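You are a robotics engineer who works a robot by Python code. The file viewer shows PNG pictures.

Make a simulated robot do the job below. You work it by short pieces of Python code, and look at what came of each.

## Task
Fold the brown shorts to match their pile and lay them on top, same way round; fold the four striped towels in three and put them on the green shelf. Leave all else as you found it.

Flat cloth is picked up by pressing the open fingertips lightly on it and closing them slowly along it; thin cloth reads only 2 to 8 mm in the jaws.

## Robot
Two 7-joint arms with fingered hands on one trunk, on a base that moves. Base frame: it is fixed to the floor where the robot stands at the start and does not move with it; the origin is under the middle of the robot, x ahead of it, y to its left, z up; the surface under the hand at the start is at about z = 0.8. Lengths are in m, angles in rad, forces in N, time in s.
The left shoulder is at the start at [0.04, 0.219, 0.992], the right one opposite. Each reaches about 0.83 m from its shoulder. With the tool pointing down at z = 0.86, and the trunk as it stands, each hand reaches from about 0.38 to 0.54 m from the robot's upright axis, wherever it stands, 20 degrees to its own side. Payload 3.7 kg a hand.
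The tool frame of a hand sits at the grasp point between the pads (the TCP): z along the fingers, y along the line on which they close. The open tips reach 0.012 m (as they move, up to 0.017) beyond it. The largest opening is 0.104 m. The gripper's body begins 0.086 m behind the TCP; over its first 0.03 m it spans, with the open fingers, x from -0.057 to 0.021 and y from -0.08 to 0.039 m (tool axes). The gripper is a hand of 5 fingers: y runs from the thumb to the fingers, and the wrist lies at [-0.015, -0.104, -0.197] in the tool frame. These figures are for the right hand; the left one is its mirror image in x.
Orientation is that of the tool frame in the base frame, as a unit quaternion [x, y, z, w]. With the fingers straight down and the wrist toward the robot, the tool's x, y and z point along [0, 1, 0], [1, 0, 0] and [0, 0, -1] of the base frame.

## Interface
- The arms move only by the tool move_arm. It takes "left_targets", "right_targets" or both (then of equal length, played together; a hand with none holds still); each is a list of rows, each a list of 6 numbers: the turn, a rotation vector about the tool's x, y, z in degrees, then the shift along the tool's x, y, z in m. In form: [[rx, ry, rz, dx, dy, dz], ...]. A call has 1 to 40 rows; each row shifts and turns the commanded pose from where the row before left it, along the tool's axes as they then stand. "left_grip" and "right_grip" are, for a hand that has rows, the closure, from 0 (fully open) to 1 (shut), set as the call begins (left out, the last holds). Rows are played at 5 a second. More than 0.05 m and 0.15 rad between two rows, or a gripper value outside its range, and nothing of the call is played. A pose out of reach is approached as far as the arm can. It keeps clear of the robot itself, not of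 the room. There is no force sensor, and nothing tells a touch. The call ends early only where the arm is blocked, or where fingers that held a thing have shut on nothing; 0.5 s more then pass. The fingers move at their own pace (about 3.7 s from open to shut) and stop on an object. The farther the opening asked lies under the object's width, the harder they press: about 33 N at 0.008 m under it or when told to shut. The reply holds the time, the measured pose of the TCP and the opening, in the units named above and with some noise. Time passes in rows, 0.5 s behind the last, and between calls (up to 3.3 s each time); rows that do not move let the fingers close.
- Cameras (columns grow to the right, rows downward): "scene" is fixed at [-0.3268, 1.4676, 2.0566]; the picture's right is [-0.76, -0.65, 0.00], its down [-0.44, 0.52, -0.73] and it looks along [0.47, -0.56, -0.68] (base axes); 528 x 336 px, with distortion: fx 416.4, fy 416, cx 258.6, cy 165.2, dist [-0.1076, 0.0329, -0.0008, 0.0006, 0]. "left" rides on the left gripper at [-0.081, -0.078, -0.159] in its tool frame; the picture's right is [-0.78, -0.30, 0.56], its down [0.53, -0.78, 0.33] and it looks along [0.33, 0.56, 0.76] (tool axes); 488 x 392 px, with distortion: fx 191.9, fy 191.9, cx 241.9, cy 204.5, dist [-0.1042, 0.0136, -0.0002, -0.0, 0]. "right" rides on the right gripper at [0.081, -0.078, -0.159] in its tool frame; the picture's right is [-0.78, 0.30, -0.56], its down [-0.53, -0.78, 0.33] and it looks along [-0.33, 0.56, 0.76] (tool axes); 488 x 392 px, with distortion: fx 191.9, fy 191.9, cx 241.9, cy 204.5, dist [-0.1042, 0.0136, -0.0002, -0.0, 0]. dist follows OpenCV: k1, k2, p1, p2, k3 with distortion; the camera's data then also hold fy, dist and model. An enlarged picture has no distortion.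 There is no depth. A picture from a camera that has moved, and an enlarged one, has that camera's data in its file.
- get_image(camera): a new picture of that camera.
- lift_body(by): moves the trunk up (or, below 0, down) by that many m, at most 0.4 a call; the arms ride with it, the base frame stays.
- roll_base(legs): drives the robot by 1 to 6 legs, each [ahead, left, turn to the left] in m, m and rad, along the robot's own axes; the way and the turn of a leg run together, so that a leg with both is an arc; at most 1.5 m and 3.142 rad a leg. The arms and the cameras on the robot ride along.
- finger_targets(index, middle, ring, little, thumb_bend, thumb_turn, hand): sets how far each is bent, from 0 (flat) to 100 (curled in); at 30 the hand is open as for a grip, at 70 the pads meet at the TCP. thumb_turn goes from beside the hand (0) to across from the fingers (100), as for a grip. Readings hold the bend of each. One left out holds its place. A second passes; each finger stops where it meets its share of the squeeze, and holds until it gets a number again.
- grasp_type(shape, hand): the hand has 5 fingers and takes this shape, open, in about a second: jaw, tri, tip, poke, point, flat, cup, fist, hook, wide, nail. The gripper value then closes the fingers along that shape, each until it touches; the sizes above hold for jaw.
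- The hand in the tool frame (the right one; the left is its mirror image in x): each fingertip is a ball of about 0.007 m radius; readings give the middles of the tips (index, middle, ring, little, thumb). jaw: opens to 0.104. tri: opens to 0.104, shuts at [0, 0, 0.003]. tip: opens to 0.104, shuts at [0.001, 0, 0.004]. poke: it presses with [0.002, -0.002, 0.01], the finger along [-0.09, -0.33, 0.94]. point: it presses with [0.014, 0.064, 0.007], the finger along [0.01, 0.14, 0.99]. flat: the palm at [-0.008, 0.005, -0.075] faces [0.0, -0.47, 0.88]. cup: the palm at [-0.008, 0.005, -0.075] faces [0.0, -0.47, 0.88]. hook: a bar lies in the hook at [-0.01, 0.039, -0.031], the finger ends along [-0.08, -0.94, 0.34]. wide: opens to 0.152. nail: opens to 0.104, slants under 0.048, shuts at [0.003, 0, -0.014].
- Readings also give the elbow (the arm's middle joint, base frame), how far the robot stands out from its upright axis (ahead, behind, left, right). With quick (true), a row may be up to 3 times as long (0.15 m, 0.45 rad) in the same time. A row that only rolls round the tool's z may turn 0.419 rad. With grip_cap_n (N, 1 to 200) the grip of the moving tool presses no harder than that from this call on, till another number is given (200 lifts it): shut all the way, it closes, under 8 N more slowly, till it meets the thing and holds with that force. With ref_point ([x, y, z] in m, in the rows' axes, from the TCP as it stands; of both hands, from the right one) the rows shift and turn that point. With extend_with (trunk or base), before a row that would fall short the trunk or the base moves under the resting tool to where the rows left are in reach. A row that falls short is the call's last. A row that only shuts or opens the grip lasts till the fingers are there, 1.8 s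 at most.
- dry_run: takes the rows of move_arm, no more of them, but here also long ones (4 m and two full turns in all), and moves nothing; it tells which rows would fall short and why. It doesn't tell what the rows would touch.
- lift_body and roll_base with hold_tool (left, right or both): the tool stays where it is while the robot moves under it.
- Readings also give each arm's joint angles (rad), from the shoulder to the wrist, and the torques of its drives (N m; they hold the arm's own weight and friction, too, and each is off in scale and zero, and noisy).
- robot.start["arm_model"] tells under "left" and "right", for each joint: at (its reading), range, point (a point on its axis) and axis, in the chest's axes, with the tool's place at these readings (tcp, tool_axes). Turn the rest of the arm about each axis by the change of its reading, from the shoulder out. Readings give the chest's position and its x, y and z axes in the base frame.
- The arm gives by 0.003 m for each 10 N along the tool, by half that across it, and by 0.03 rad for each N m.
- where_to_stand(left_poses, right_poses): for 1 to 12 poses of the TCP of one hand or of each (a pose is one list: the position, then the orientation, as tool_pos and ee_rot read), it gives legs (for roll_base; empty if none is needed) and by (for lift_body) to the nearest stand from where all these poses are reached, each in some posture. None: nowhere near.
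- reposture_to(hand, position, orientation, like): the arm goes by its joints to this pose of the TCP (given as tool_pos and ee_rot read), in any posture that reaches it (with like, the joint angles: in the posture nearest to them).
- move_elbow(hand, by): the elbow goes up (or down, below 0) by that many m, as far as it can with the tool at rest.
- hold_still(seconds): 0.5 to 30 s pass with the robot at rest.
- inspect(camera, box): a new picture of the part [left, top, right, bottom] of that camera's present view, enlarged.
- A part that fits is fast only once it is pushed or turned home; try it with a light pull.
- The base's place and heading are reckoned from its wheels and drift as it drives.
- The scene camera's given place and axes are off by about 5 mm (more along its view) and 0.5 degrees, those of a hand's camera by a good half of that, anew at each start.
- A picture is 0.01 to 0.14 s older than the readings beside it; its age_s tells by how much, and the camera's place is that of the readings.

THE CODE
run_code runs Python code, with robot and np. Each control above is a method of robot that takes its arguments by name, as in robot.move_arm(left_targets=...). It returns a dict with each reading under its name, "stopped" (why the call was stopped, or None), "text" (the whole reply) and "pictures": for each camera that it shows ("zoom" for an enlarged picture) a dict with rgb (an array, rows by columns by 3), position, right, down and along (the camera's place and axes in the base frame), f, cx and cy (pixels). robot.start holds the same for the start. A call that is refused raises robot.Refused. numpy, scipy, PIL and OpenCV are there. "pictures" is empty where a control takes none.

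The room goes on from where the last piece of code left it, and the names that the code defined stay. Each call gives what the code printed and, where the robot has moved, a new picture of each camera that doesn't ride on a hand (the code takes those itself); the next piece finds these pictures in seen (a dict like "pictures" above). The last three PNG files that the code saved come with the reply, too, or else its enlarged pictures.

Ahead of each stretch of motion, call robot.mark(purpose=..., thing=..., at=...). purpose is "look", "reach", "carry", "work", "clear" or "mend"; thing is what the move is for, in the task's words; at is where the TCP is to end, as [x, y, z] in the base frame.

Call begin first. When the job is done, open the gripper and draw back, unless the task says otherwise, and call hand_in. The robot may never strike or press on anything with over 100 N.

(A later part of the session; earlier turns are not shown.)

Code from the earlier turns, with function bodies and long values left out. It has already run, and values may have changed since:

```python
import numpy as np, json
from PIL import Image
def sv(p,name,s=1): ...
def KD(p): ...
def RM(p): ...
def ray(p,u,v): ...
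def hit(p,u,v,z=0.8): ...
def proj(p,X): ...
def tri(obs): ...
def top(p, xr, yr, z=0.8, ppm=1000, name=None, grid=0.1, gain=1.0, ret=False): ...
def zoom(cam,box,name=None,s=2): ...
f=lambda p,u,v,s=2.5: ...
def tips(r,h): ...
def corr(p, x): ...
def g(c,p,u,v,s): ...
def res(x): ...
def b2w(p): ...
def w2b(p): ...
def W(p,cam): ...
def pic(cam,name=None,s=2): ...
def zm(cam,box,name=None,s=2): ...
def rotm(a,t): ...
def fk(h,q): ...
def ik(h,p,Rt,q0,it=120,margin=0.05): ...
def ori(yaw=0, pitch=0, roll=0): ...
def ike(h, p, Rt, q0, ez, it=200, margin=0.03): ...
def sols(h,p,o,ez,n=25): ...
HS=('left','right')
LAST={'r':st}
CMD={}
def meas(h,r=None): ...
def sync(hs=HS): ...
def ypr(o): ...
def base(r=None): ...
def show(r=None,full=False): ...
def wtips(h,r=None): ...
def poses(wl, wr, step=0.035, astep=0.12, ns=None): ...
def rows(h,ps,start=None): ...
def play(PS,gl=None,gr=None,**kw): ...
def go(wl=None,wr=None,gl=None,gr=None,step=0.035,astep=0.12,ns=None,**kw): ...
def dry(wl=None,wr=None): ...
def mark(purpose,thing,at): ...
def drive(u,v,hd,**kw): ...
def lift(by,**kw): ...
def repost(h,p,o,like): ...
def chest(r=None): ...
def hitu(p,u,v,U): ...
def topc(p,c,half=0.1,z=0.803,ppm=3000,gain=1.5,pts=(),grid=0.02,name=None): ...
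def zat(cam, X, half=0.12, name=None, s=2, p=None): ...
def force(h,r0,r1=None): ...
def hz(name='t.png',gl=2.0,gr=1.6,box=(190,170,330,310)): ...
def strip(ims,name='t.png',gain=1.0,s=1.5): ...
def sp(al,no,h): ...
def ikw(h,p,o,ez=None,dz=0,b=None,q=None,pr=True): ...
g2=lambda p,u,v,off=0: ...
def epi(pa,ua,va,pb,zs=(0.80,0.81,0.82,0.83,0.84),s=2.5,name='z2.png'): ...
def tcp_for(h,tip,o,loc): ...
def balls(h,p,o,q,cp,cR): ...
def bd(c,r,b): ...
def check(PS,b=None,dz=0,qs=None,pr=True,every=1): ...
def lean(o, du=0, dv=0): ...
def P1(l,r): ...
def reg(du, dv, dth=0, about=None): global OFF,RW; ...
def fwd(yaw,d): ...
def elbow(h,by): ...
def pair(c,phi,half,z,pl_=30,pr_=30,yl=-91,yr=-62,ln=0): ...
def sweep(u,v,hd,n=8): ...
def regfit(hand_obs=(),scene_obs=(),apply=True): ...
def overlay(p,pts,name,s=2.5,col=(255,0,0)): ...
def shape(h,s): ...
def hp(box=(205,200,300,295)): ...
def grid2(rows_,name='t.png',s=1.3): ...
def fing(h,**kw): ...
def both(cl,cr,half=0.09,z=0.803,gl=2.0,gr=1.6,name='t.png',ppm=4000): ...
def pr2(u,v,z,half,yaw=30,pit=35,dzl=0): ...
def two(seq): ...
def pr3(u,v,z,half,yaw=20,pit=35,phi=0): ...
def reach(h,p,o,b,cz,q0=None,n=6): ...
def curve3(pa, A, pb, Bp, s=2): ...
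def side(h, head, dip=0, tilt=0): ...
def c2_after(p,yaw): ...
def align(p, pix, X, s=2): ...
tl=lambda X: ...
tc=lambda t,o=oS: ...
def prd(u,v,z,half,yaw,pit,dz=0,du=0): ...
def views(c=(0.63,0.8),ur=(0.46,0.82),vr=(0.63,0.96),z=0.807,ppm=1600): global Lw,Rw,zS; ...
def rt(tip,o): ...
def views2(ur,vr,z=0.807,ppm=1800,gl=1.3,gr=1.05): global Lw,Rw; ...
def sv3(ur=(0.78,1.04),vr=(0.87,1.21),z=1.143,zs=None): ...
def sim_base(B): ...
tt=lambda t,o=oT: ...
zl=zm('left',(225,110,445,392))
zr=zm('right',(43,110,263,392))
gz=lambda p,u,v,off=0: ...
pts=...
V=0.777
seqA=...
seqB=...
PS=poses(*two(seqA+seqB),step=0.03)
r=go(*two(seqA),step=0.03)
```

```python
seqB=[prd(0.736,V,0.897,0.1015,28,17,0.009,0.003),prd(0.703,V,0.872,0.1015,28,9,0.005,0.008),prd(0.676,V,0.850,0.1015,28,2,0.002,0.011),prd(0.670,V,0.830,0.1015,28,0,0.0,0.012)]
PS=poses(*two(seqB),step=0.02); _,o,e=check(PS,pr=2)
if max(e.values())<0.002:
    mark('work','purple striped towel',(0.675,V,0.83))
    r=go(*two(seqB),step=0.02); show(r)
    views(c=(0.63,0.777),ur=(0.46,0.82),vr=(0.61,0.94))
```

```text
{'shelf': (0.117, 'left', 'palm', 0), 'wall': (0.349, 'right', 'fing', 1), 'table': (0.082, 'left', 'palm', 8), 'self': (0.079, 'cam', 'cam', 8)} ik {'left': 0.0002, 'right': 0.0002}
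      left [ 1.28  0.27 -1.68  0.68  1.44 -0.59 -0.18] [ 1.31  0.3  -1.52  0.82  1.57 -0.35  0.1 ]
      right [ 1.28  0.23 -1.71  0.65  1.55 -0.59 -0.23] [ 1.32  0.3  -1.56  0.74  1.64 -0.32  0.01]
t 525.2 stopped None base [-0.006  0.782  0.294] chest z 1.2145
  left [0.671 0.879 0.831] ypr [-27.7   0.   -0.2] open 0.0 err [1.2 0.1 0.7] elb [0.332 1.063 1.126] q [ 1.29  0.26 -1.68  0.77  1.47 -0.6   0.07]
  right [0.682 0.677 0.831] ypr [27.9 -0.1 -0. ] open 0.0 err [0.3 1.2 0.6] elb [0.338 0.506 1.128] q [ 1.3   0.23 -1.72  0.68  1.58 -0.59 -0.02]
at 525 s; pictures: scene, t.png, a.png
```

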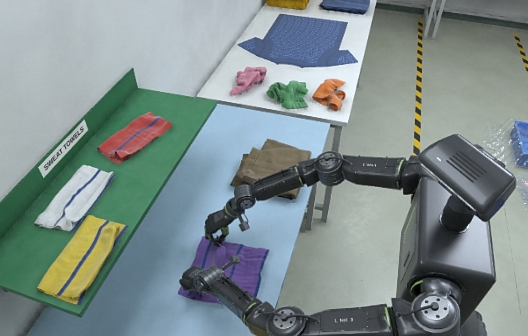

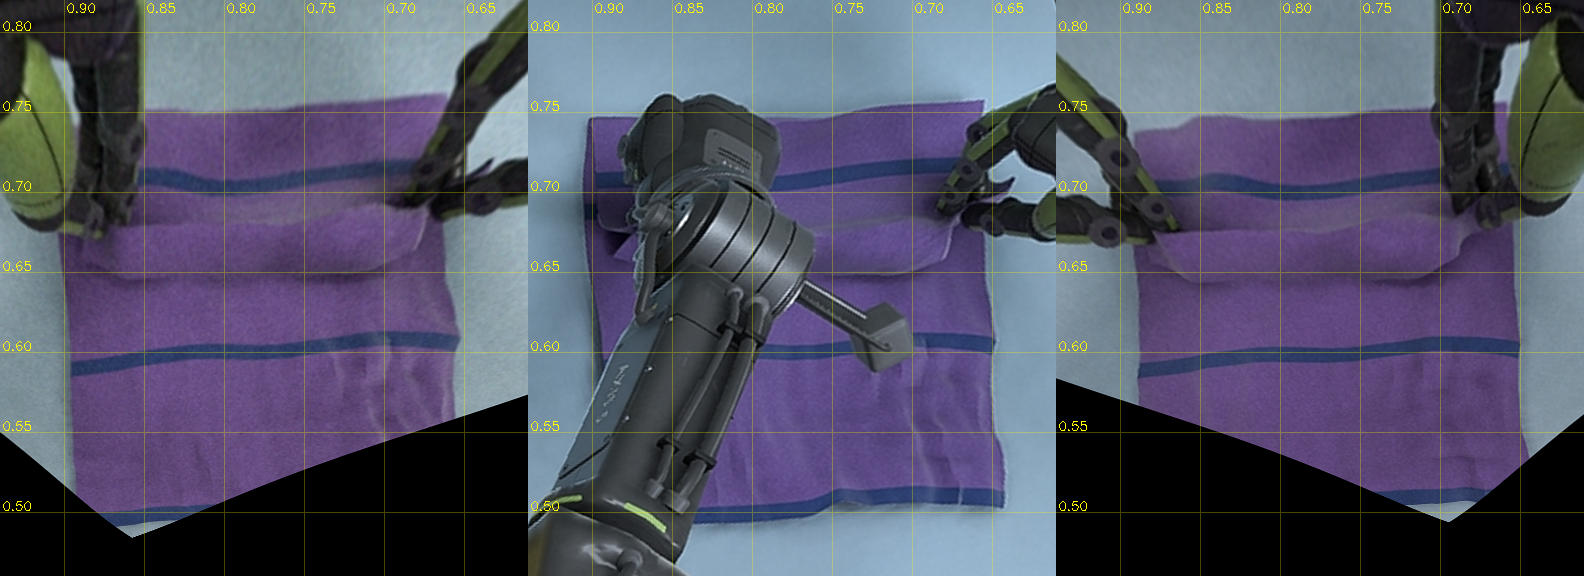

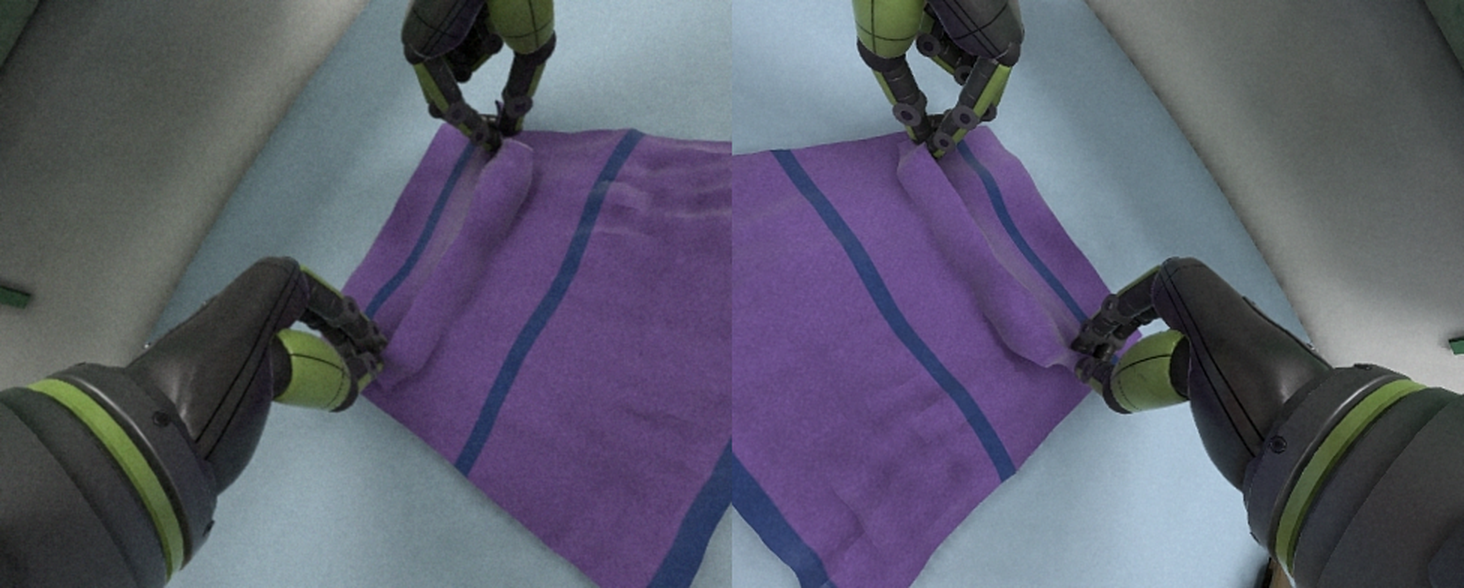

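```python
mark('clear','purple striped towel',(0.655,V,0.858))
seqC=[prd(0.652,V,0.830,0.1015,28,0,0.0,0.012),prd(0.652,V,0.858,0.1015,27,0,0.0,0.012)]
r=go(*two(seqC),gl=0.7,gr=0.7,ns=[6,2]); show(r)
views(c=(0.63,0.777),ur=(0.46,0.82),vr=(0.61,0.94))
hz('b.png',gl=2.0,gr=1.8)
```

```text
t 527.9 stopped None base [-0.006  0.782  0.294] chest z 1.2146
  left [0.653 0.879 0.859] ypr [-26.9   0.2  -0.2] open 0.0314 err [1.1 0.6 1.1] elb [0.33  1.094 1.151] q [ 1.37  0.36 -1.76  1.    1.36 -0.62  0.3 ]
  right [0.664 0.677 0.858] ypr [27.  -0.1 -0.1] open 0.0314 err [ 0.2  1.6 -0.1] elb [0.337 0.474 1.157] q [ 1.4   0.34 -1.82  0.93  1.46 -0.59  0.24]
at 528 s; pictures: scene, t.png, a.png, b.png
```

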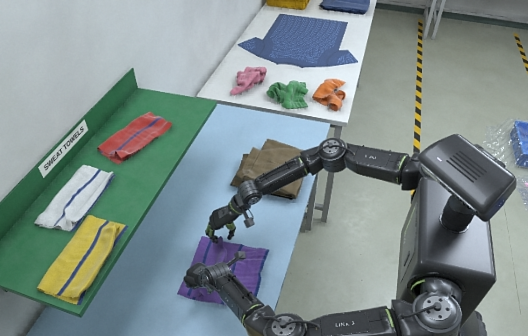

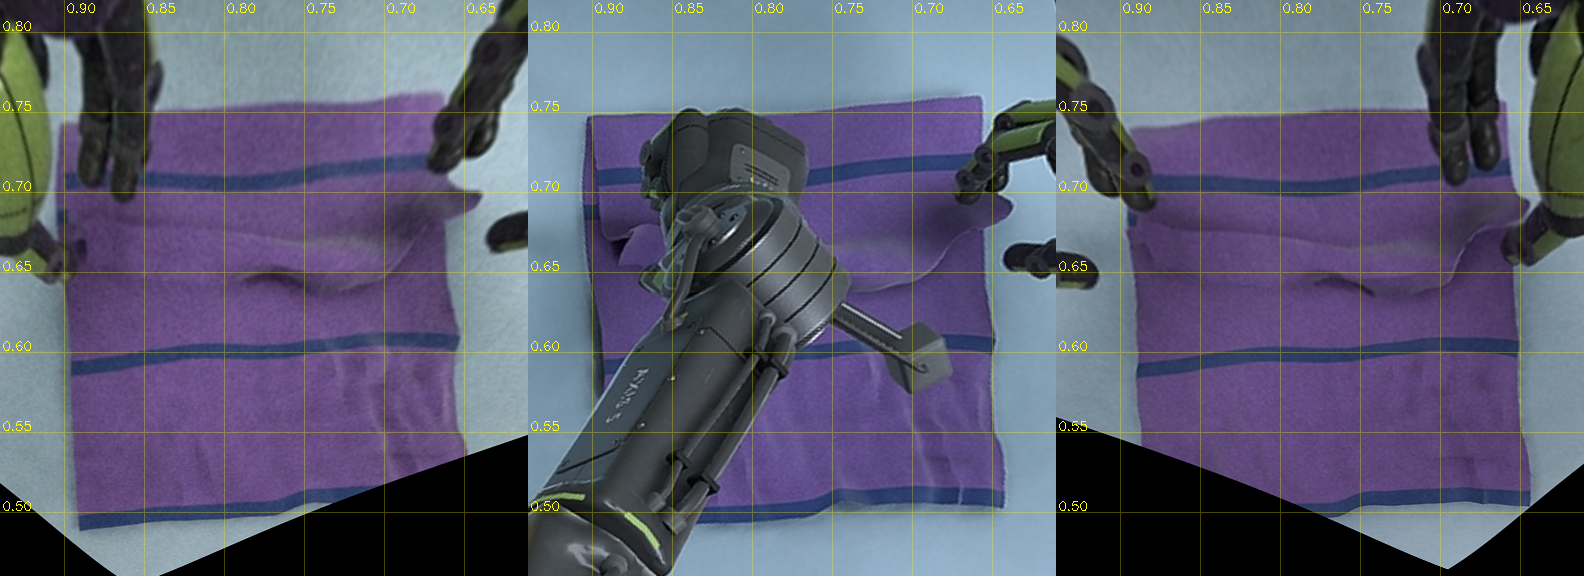

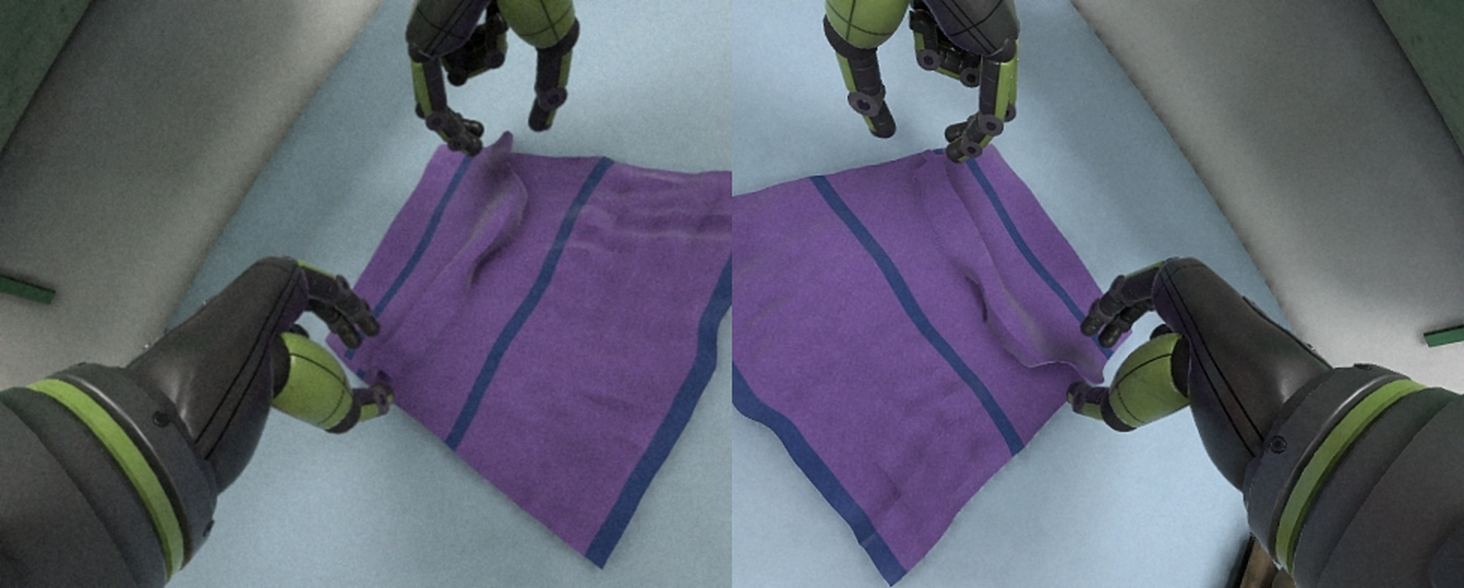

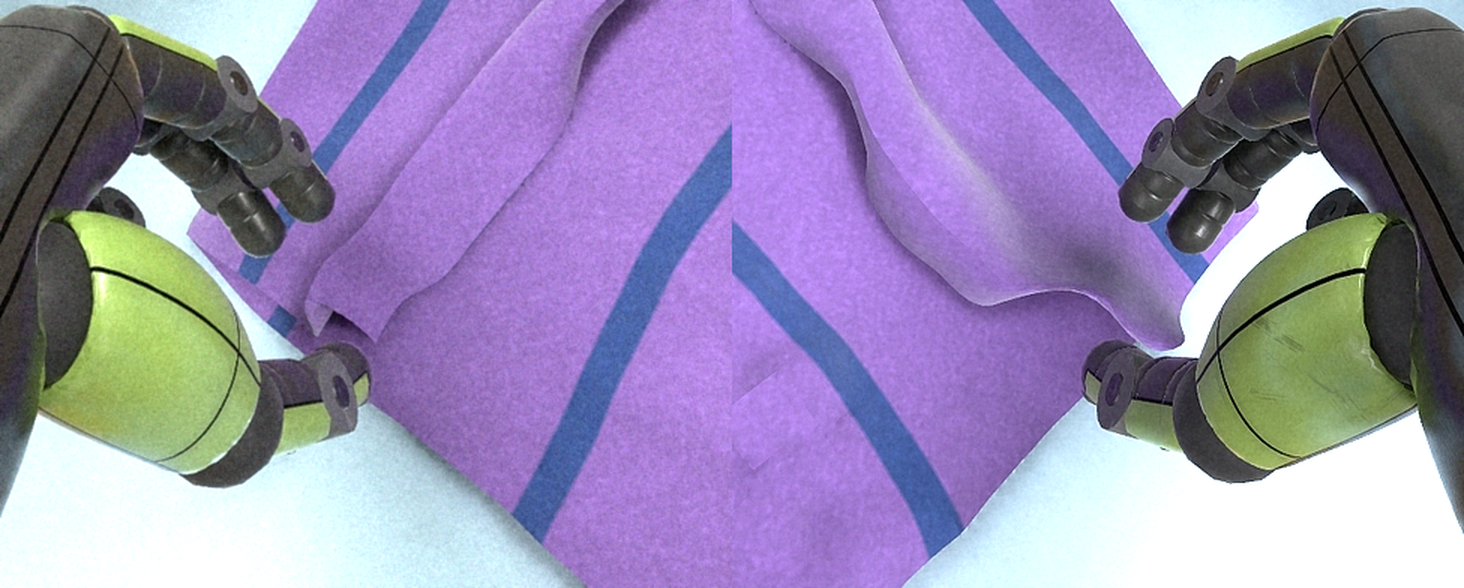

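```python
mark('reach','purple striped towel',(0.74,V,0.86))
r=drive(0.078,0.782,0.294); show(r)
r=go([((0.735,0.878,0.835),ori(-17,-1.2))],[((0.746,0.679,0.835),ori(17,-1.2))],step=0.02); show(r)
both((0.735,0.878),(0.746,0.679),half=0.07,z=0.807,gl=2.0,gr=1.8,ppm=5000)
hz('b.png',gl=2.0,gr=1.8)
zS=zat('scene',(0.7,0.78,0.807),0.15); top(zS,(0.62,0.82),(0.61,0.94),z=0.807,ppm=3000,grid=0.05,name='s.png',gain=1.3)
```

```text
t 529.6 stopped None base [0.08  0.78  0.409] chest z 1.2147
  left [0.736 0.88  0.858] ypr [-26.9   0.   -0.2] open 0.0314 err [0. 0. 0.] elb [0.412 1.095 1.151] q [ 1.37  0.36 -1.76  1.01  1.35 -0.62  0.31]
  right [0.747 0.678 0.858] ypr [27.  -0.3  0. ] open 0.0314 err [0. 0. 0.] elb [0.42  0.475 1.157] q [ 1.4   0.34 -1.82  0.94  1.46 -0.59  0.25]
t 530.5 stopped None base [0.08  0.779 0.409] chest z 1.2147
  left [0.734 0.878 0.835] ypr [-16.8  -1.2   0. ] open 0.0314 err [-1.2  0.  -0.1] elb [0.415 1.079 1.142] q [ 1.35  0.31 -1.8   0.98  1.17 -0.65  0.64]
  right [0.746 0.68  0.835] ypr [17.1 -1.   0.2] open 0.0314 err [-0.2  0.6 -0.2] elb [0.422 0.489 1.15 ] q [ 1.38  0.29 -1.88  0.92  1.29 -0.59  0.58]
at 530 s; pictures: scene, t.png, b.png, s.png
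```

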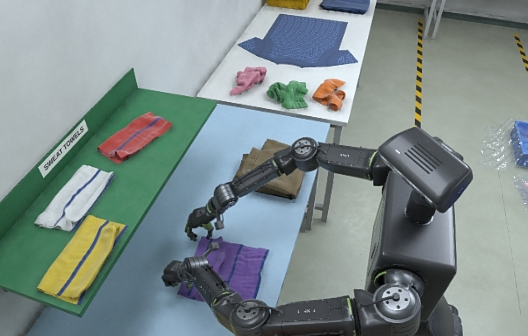

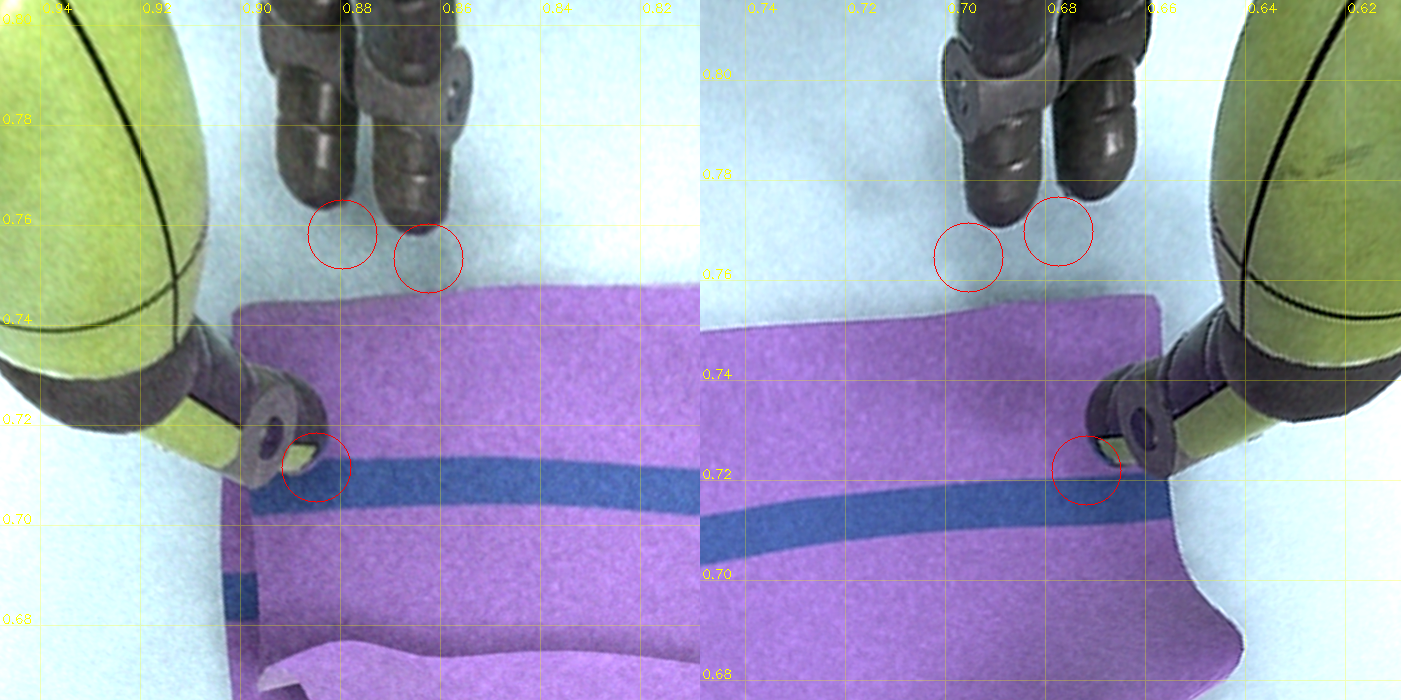

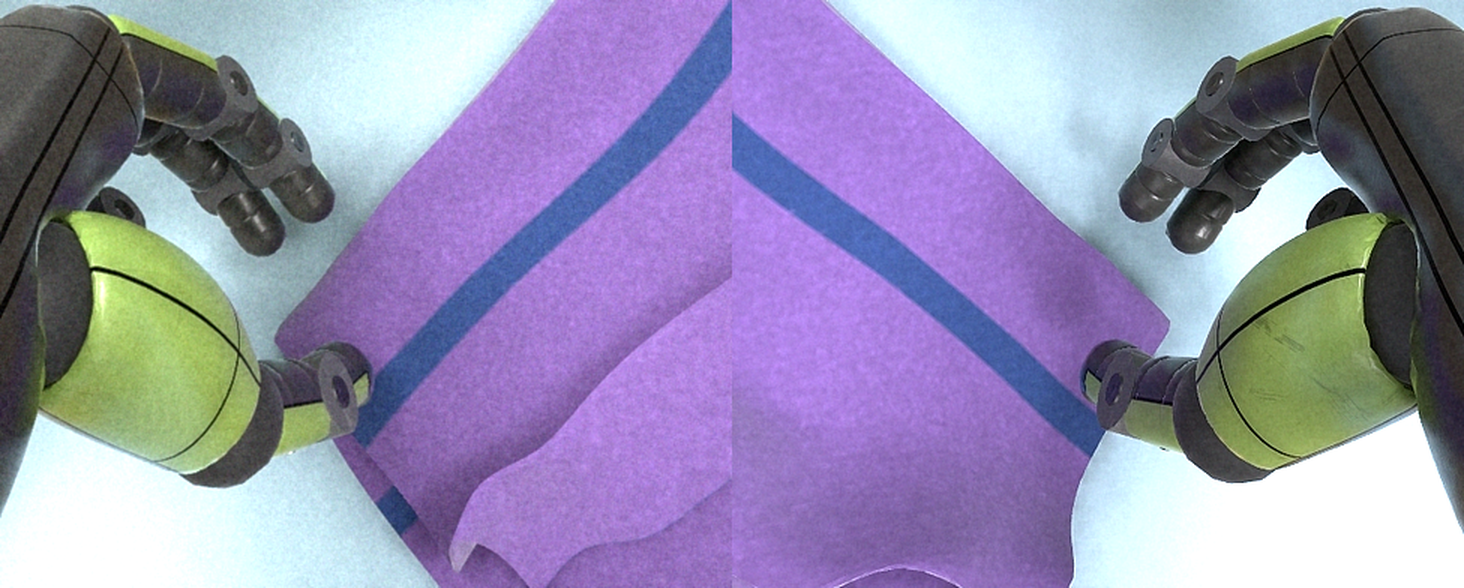

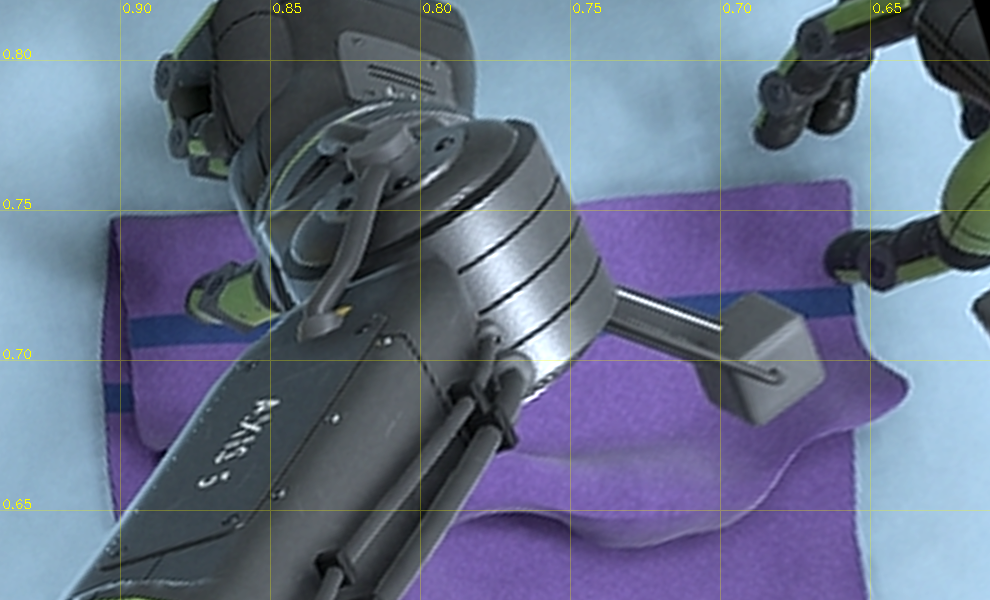

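```python
r0=LAST['r']
PL=np.array([0.735,0.879,0.8115]); PR=np.array([0.745,0.678,0.8115])
mark('reach','purple striped towel',(PL+PR)/2)
r=go([(PL,None)],[(PR,None)],step=0.012); print([np.round(force(h,r0),1) for h in HS])
r=go([(PL,None)],[(PR,None)],gl=0.99,gr=0.99,ns=[7]); show(r); print([np.round(force(h,r0),1) for h in HS])
mark('carry','purple striped towel',(0.735,V,0.845))
r=go([(PL+[-0.004,0,0.033],ori(-17,3))],[(PR+[-0.004,0,0.033],ori(17,3))],step=0.017); show(r)
hz('b.png',gl=2.0,gr=1.8)
Lw=pic('left'); Rw=pic('right')
strip([np.clip(Lw['rgb']*1.6,0,255).astype(np.uint8),np.clip(Rw['rgb']*1.5,0,255).astype(np.uint8)],'a.png',1.5)
```

```text
[array([-3.1,  1. ,  8.7]), array([ 0.7, -0.4,  4.5])]
t 534.5 stopped None base [0.08  0.779 0.409] chest z 1.215
  left [0.735 0.877 0.817] ypr [-16.9  -0.8  -0.1] open 0.0 err [-0.1 -1.7  5.9] elb [0.414 1.07  1.129] q [ 1.3   0.28 -1.79  0.91  1.18 -0.61  0.6 ]
  right [0.745 0.68  0.817] ypr [17.2 -0.9  0.2] open 0.0 err [-0.2  1.8  5.1] elb [0.421 0.498 1.136] q [ 1.33  0.26 -1.87  0.85  1.29 -0.56  0.55]
[array([-1.1, -1.3,  7.8]), array([1.1, 1.3, 5.4])]
t 536.0 stopped None base [0.08  0.779 0.409] chest z 1.2146
  left [0.73  0.879 0.845] ypr [-16.8   2.9  -0. ] open 0.0 err [-1.4 -0.4  0. ] elb [0.409 1.098 1.148] q [ 1.36  0.38 -1.82  1.11  1.01 -0.61  0.81]
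  right [0.74  0.679 0.845] ypr [17.2  3.   0.2] open 0.0 err [-0.7  0.6  0.8] elb [0.418 0.468 1.16 ] q [ 1.41  0.36 -1.93  1.07  1.1  -0.54  0.8 ]
at 537 s; pictures: scene, b.png, a.png
```

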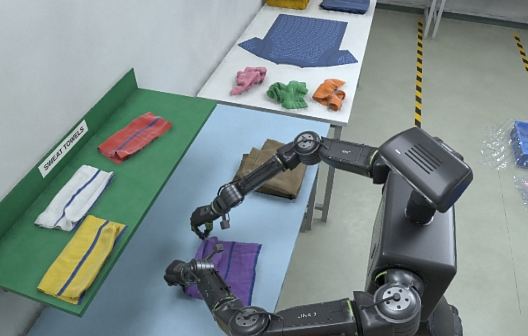

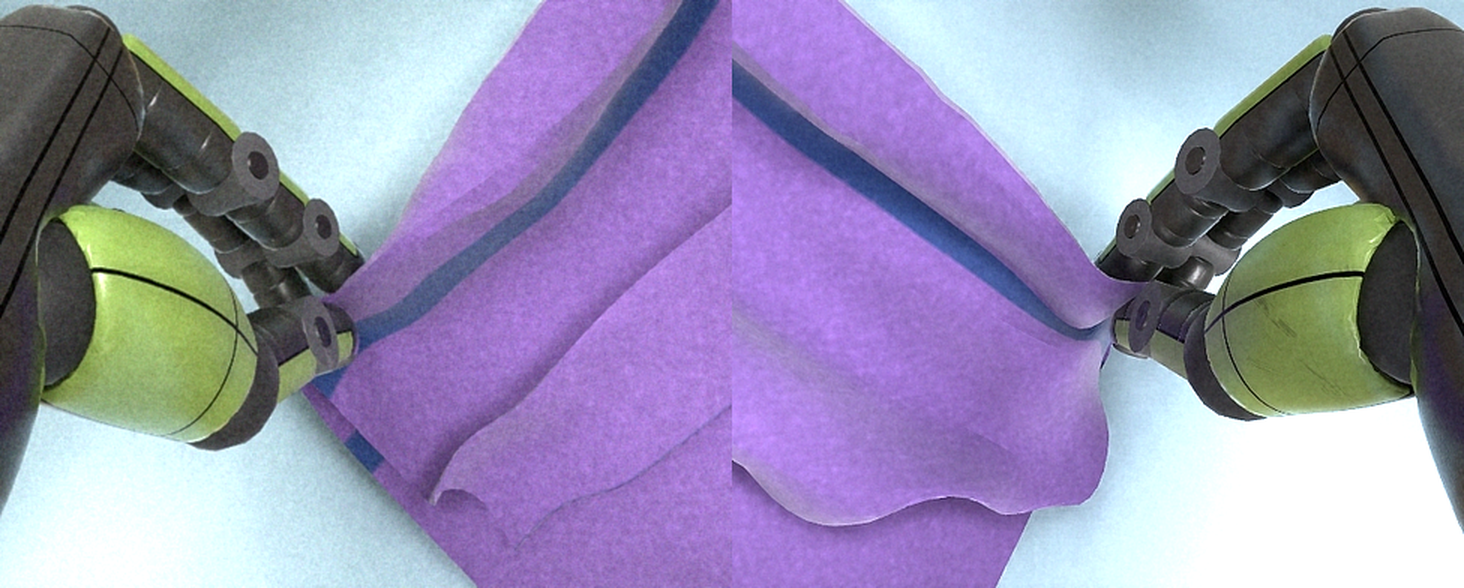

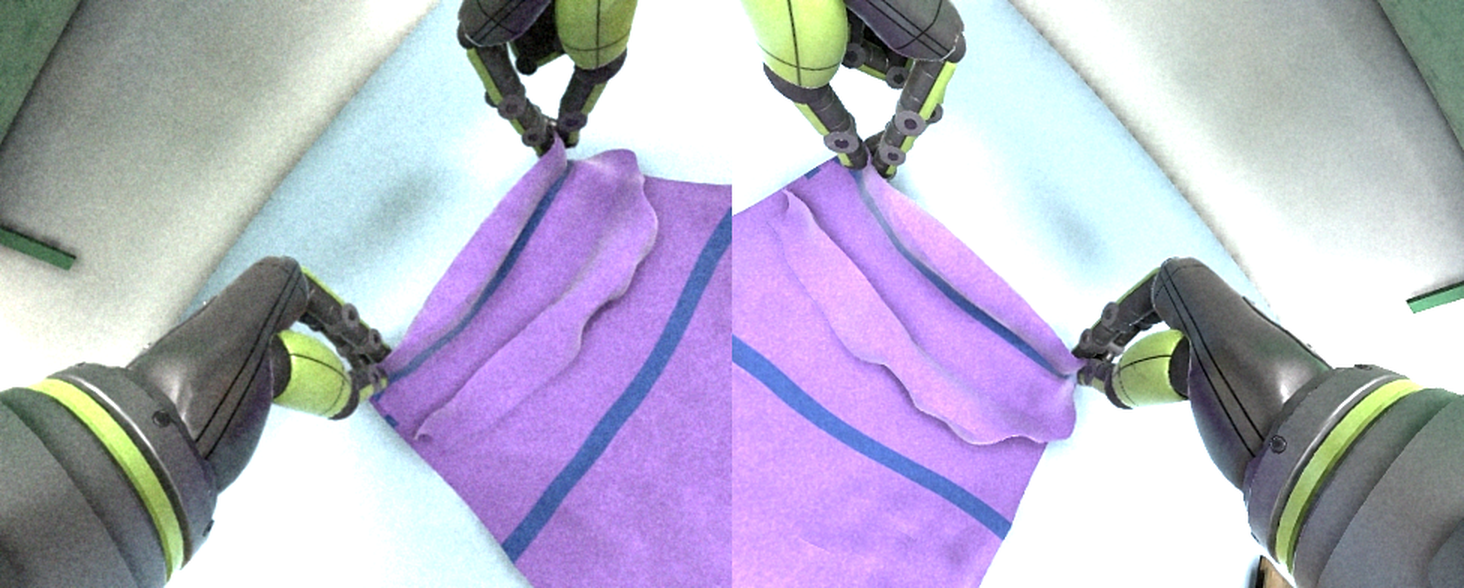

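```python
V=0.778
seqD=[pr3(0.69,V,0.935,0.1005,18,16,2.0),pr3(0.63,V,1.06,0.101,20,32,1),pr3(0.61,V,1.22,0.101,20,45,0),pr3(0.65,V,1.385,0.101,20,52,0)]
PS=poses(*two(seqD),step=0.04); _,o,e=check(PS,pr=2)
dry(*two(seqD))
```

```text
{'shelf': (0.12, 'right', 'fing', 4), 'wall': (0.358, 'right', 'fing', 0), 'table': (0.126, 'right', 'palm', 0), 'self': (0.046, 'cam', 'cam', 0)} ik {'left': 0.0001, 'right': 0.0001}
      left [ 1.4   0.48 -1.81  1.32  0.29 -0.99  1.01] [ 2.    0.94 -1.39  2.23  0.81 -0.65  1.39]
      right [ 1.46  0.46 -1.93  1.28  0.3  -0.98  1.02] [ 2.07  0.95 -1.47  2.24  0.88 -0.57  1.41]
every row is in reach
at 537 s; pictures: scene
```

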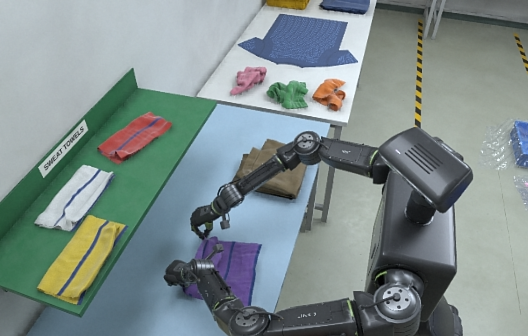

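```python
mark('carry','purple striped towel',(0.77,V,1.385))
r=go(*two(seqD),step=0.04); show(r)
res=sweep(0.2,0.78,0.3)
if res['shelf'][0]>0.05:
    r=drive(0.2,0.78,0.3); show(r)
robot.hold_still(seconds=0.5) if False else None
Lw=pic('left'); Rw=pic('right')
strip([np.clip(Lw['rgb']*1.4,0,255).astype(np.uint8),np.clip(Rw['rgb']*1.3,0,255).astype(np.uint8)],'a.png',1.5)
```

```text
t 540.5 stopped None base [0.08  0.779 0.409] chest z 1.2147
  left [0.648 0.879 1.385] ypr [-20.   51.7  -0.1] open 0.0 err [-2.2 -0.1 -0.1] elb [0.328 1.214 1.313] q [ 1.98  0.8  -1.36  1.89  0.78 -0.92  1.08]
  right [0.648 0.678 1.385] ypr [20.2 51.7  0. ] open 0.0 err [-2.5  0.7  0.1] elb [0.323 0.341 1.322] q [ 2.04  0.83 -1.43  1.9   0.8  -0.89  1.11]
   {'shelf': (0.234, 'left', 'tips', 1.0), 'wall': (0.349, 'left', 'tips', 1.0), 'table': (0.411, 'left', 'ua2', 1.0), 'chest': (np.float64(0.124), 1.0)}
t 542.4 stopped None base [0.191 0.778 0.523] chest z 1.2149
  left [0.766 0.88  1.384] ypr [-20.   51.9  -0.1] open 0.0 err [0. 0. 0.] elb [0.445 1.214 1.312] q [ 1.98  0.8  -1.36  1.89  0.78 -0.92  1.09]
  right [0.766 0.678 1.385] ypr [20.  51.9  0.1] open 0.0 err [0. 0. 0.] elb [0.442 0.341 1.32 ] q [ 2.04  0.83 -1.43  1.91  0.78 -0.89  1.12]
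at 542 s; pictures: scene, a.png
```

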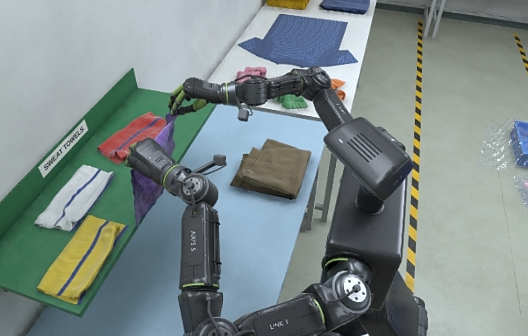

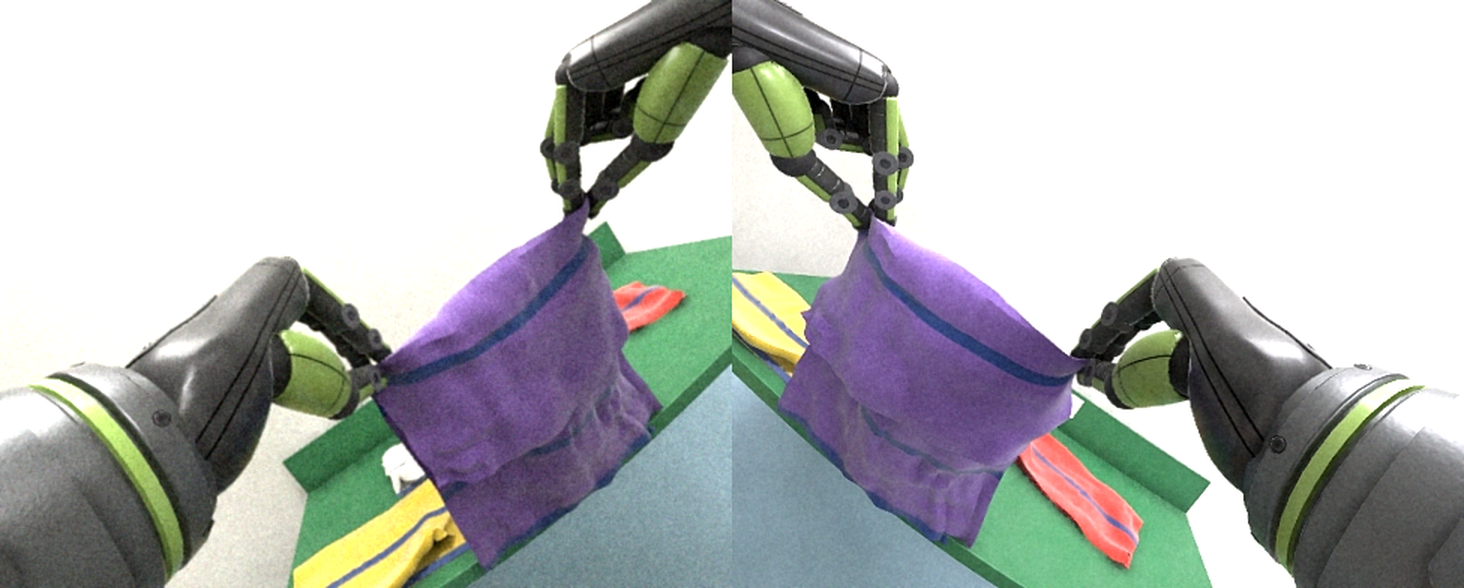

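```python
Lw=pic('left'); Rw=pic('right')
zl=zm('left',(235,110,455,392)); zr=zm('right',(33,110,253,392))
im=np.hstack([np.clip(zl['rgb']*1.6,0,255),np.clip(zr['rgb']*1.5,0,255)]).astype(np.uint8)
Image.fromarray(im).resize((im.shape[1]*2,im.shape[0]*2),Image.LANCZOS).save('t.png')
zS=zat('scene',(0.88,0.78,1.18),0.2,name='s.png',s=2)
```

```text
at 544 s; pictures: t.png, s.png
```

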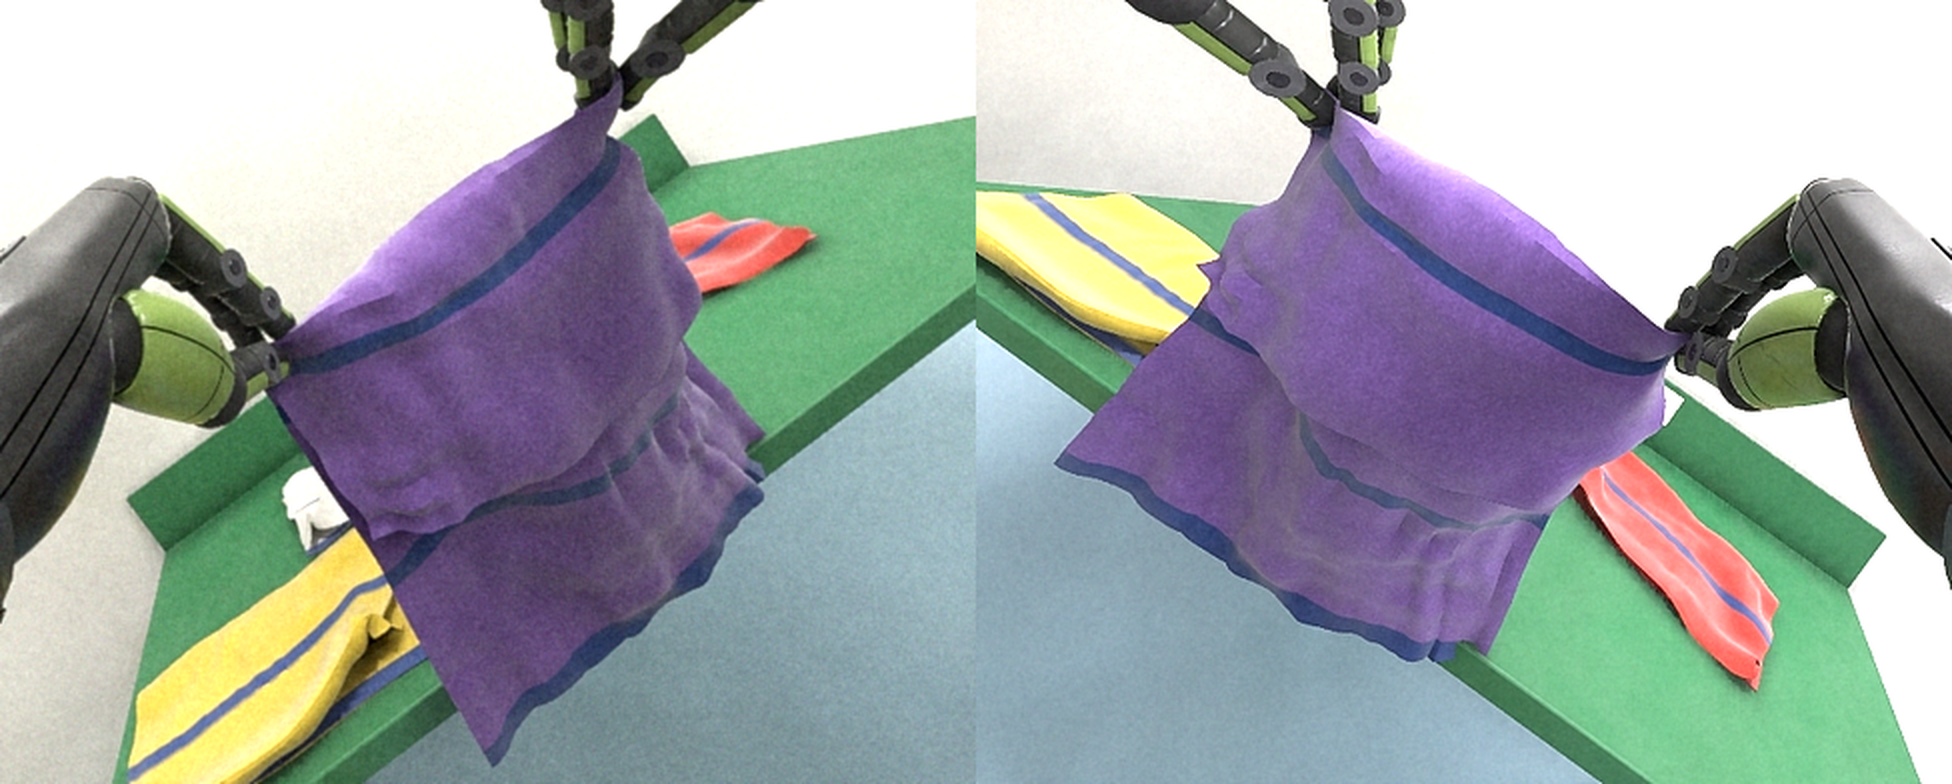

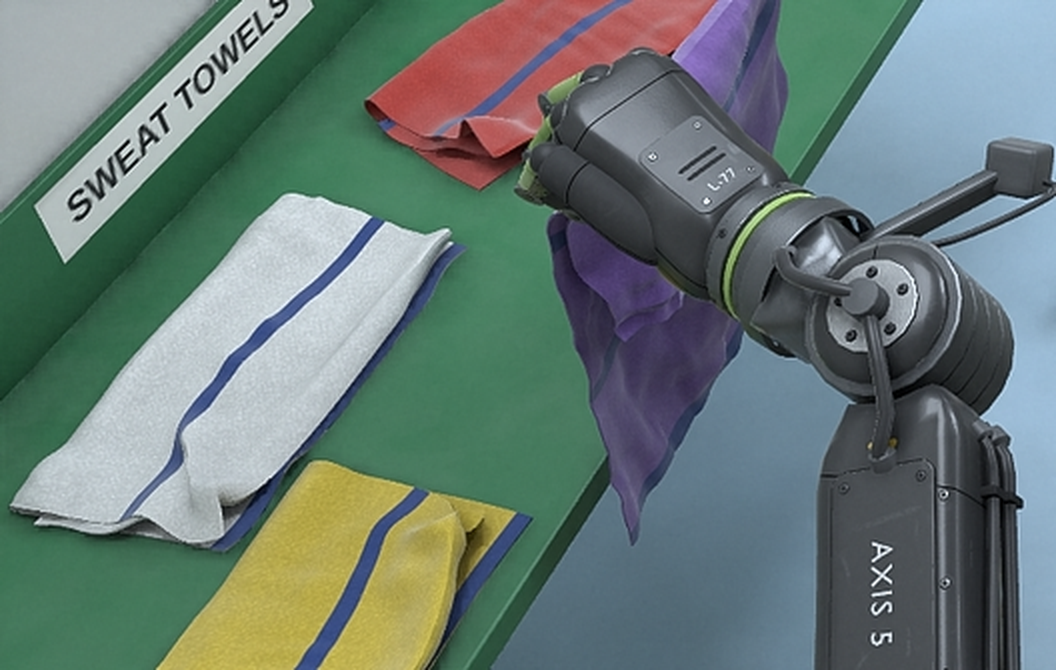

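```python
pts={'hemL':((493,767),(1055,465)),'hemR':((765,440),(1486,655)),'s1L':((392,580),(1195,312)),'s1R':((686,345),(1546,520)),'flapL':((376,538),(1198,266)),'hemM':((706,580),(1310,625))}
for k,(a,b) in pts.items():
    X,e=tri([gz(zl,*a),gz(zr,*b,976)]); print(k,np.round(X,3),np.round(e,4))
# shelf edge as seen now
for p,u,v,off in ((zl,400,700,0),(zl,780,425,0),(zl,960,298,0),(zr,1000,297,976),(zr,1500,655,976),(zr,1640,770,976)):
    print(np.round(hit(*gz(p,u,v,off),z=1.14),3))
print(CMD['left'][0],CMD['right'][0])
top(zS,(0.78,1.16),(0.55,1.0),z=1.143,ppm=2000,grid=0.05,name='s.png');
```

```text
hemL [0.787 0.91  1.129] [0.001 0.001]
hemR [0.834 0.664 1.132] [0. 0.]
s1L [0.791 0.897 1.236] [0. 0.]
s1R [0.821 0.683 1.227] [0.005 0.005]
flapL [0.77  0.888 1.273] [0. 0.]
hemM [0.805 0.757 1.118] [0. 0.]
[0.828 0.942 1.14 ]
[0.828 0.656 1.14 ]
[0.826 0.521 1.14 ]
[0.829 1.038 1.14 ]
[0.831 0.657 1.14 ]
[0.825 0.551 1.14 ]
[0.766 0.88  1.384] [0.766 0.678 1.385]
at 544 s; pictures: s.png
```

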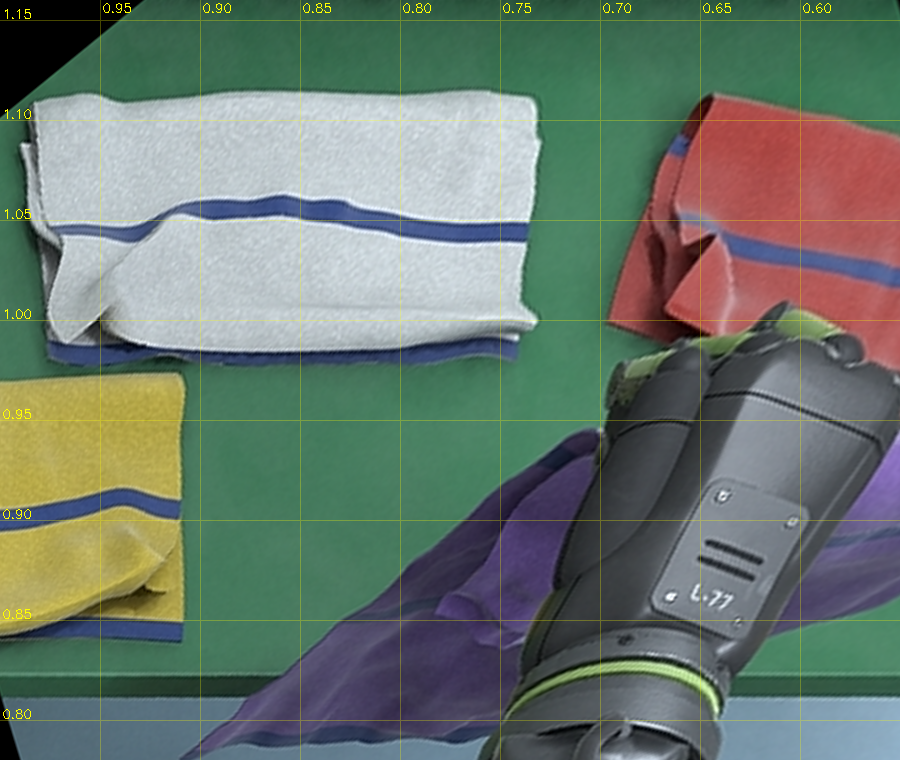

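```python
V=0.767
seqE=[pr3(0.80,0.769,1.370,0.101,20,52,0),pr3(0.88,V,1.360,0.101,20,52,0),pr3(0.928,V,1.322,0.101,20,50,0)]
seqF=[pr3(0.972,V,1.288,0.101,20,48,0),pr3(0.95,V,1.262,0.101,20,45,0),pr3(0.90,V,1.219,0.101,20,39,0),pr3(0.855,V,1.168,0.101,20,30,0)]
PS=poses(*two(seqE+seqF),step=0.025); _,o,e=check(PS,pr=2)
if max(e.values())<0.002:
    mark('carry','purple striped towel',(0.928,V,1.322))
    r=go(*two(seqE),step=0.022); show(r)
    Lw=pic('left'); Rw=pic('right'); zS=zat('scene',(0.9,0.78,1.15),0.17,name='s.png',s=2)
    strip([np.clip(Lw['rgb']*1.4,0,255).astype(np.uint8),np.clip(Rw['rgb']*1.3,0,255).astype(np.uint8)],'a.png',1.5)
    sv3((0.78,1.04),(0.61,0.94))
```

```text
{'shelf': (0.013, 'right', 'tips', 19), 'wall': (0.146, 'left', 'tips', 11), 'table': (0.386, 'left', 'ua2', 18), 'self': (0.095, 'cam', 'cam', 19)} ik {'left': 0.0002, 'right': 0.0002}
      left [ 1.74  0.41 -1.58  1.02  0.71 -0.88  0.75] [ 1.95  0.78 -1.37  1.85  0.93 -0.39  1.09]
      right [ 1.79  0.47 -1.66  1.04  0.74 -0.85  0.75] [ 2.01  0.82 -1.44  1.86  0.98 -0.35  1.11]
t 547.4 stopped None base [0.191 0.778 0.523] chest z 1.2141
  left [0.929 0.868 1.322] ypr [-20.1  50.2  -0. ] open 0.0 err [ 0.7 -0.2 -0.2] elb [0.509 1.138 1.285] q [ 1.81  0.51 -1.45  1.26  0.77 -0.54  0.87]
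  right [0.929 0.666 1.322] ypr [19.9 50.3  0.2] open 0.0 err [ 0.5  0.2 -0.5] elb [0.501 0.402 1.291] q [ 1.85  0.59 -1.52  1.29  0.82 -0.48  0.88]
at 547 s; pictures: scene, s.png, a.png, b.png
```

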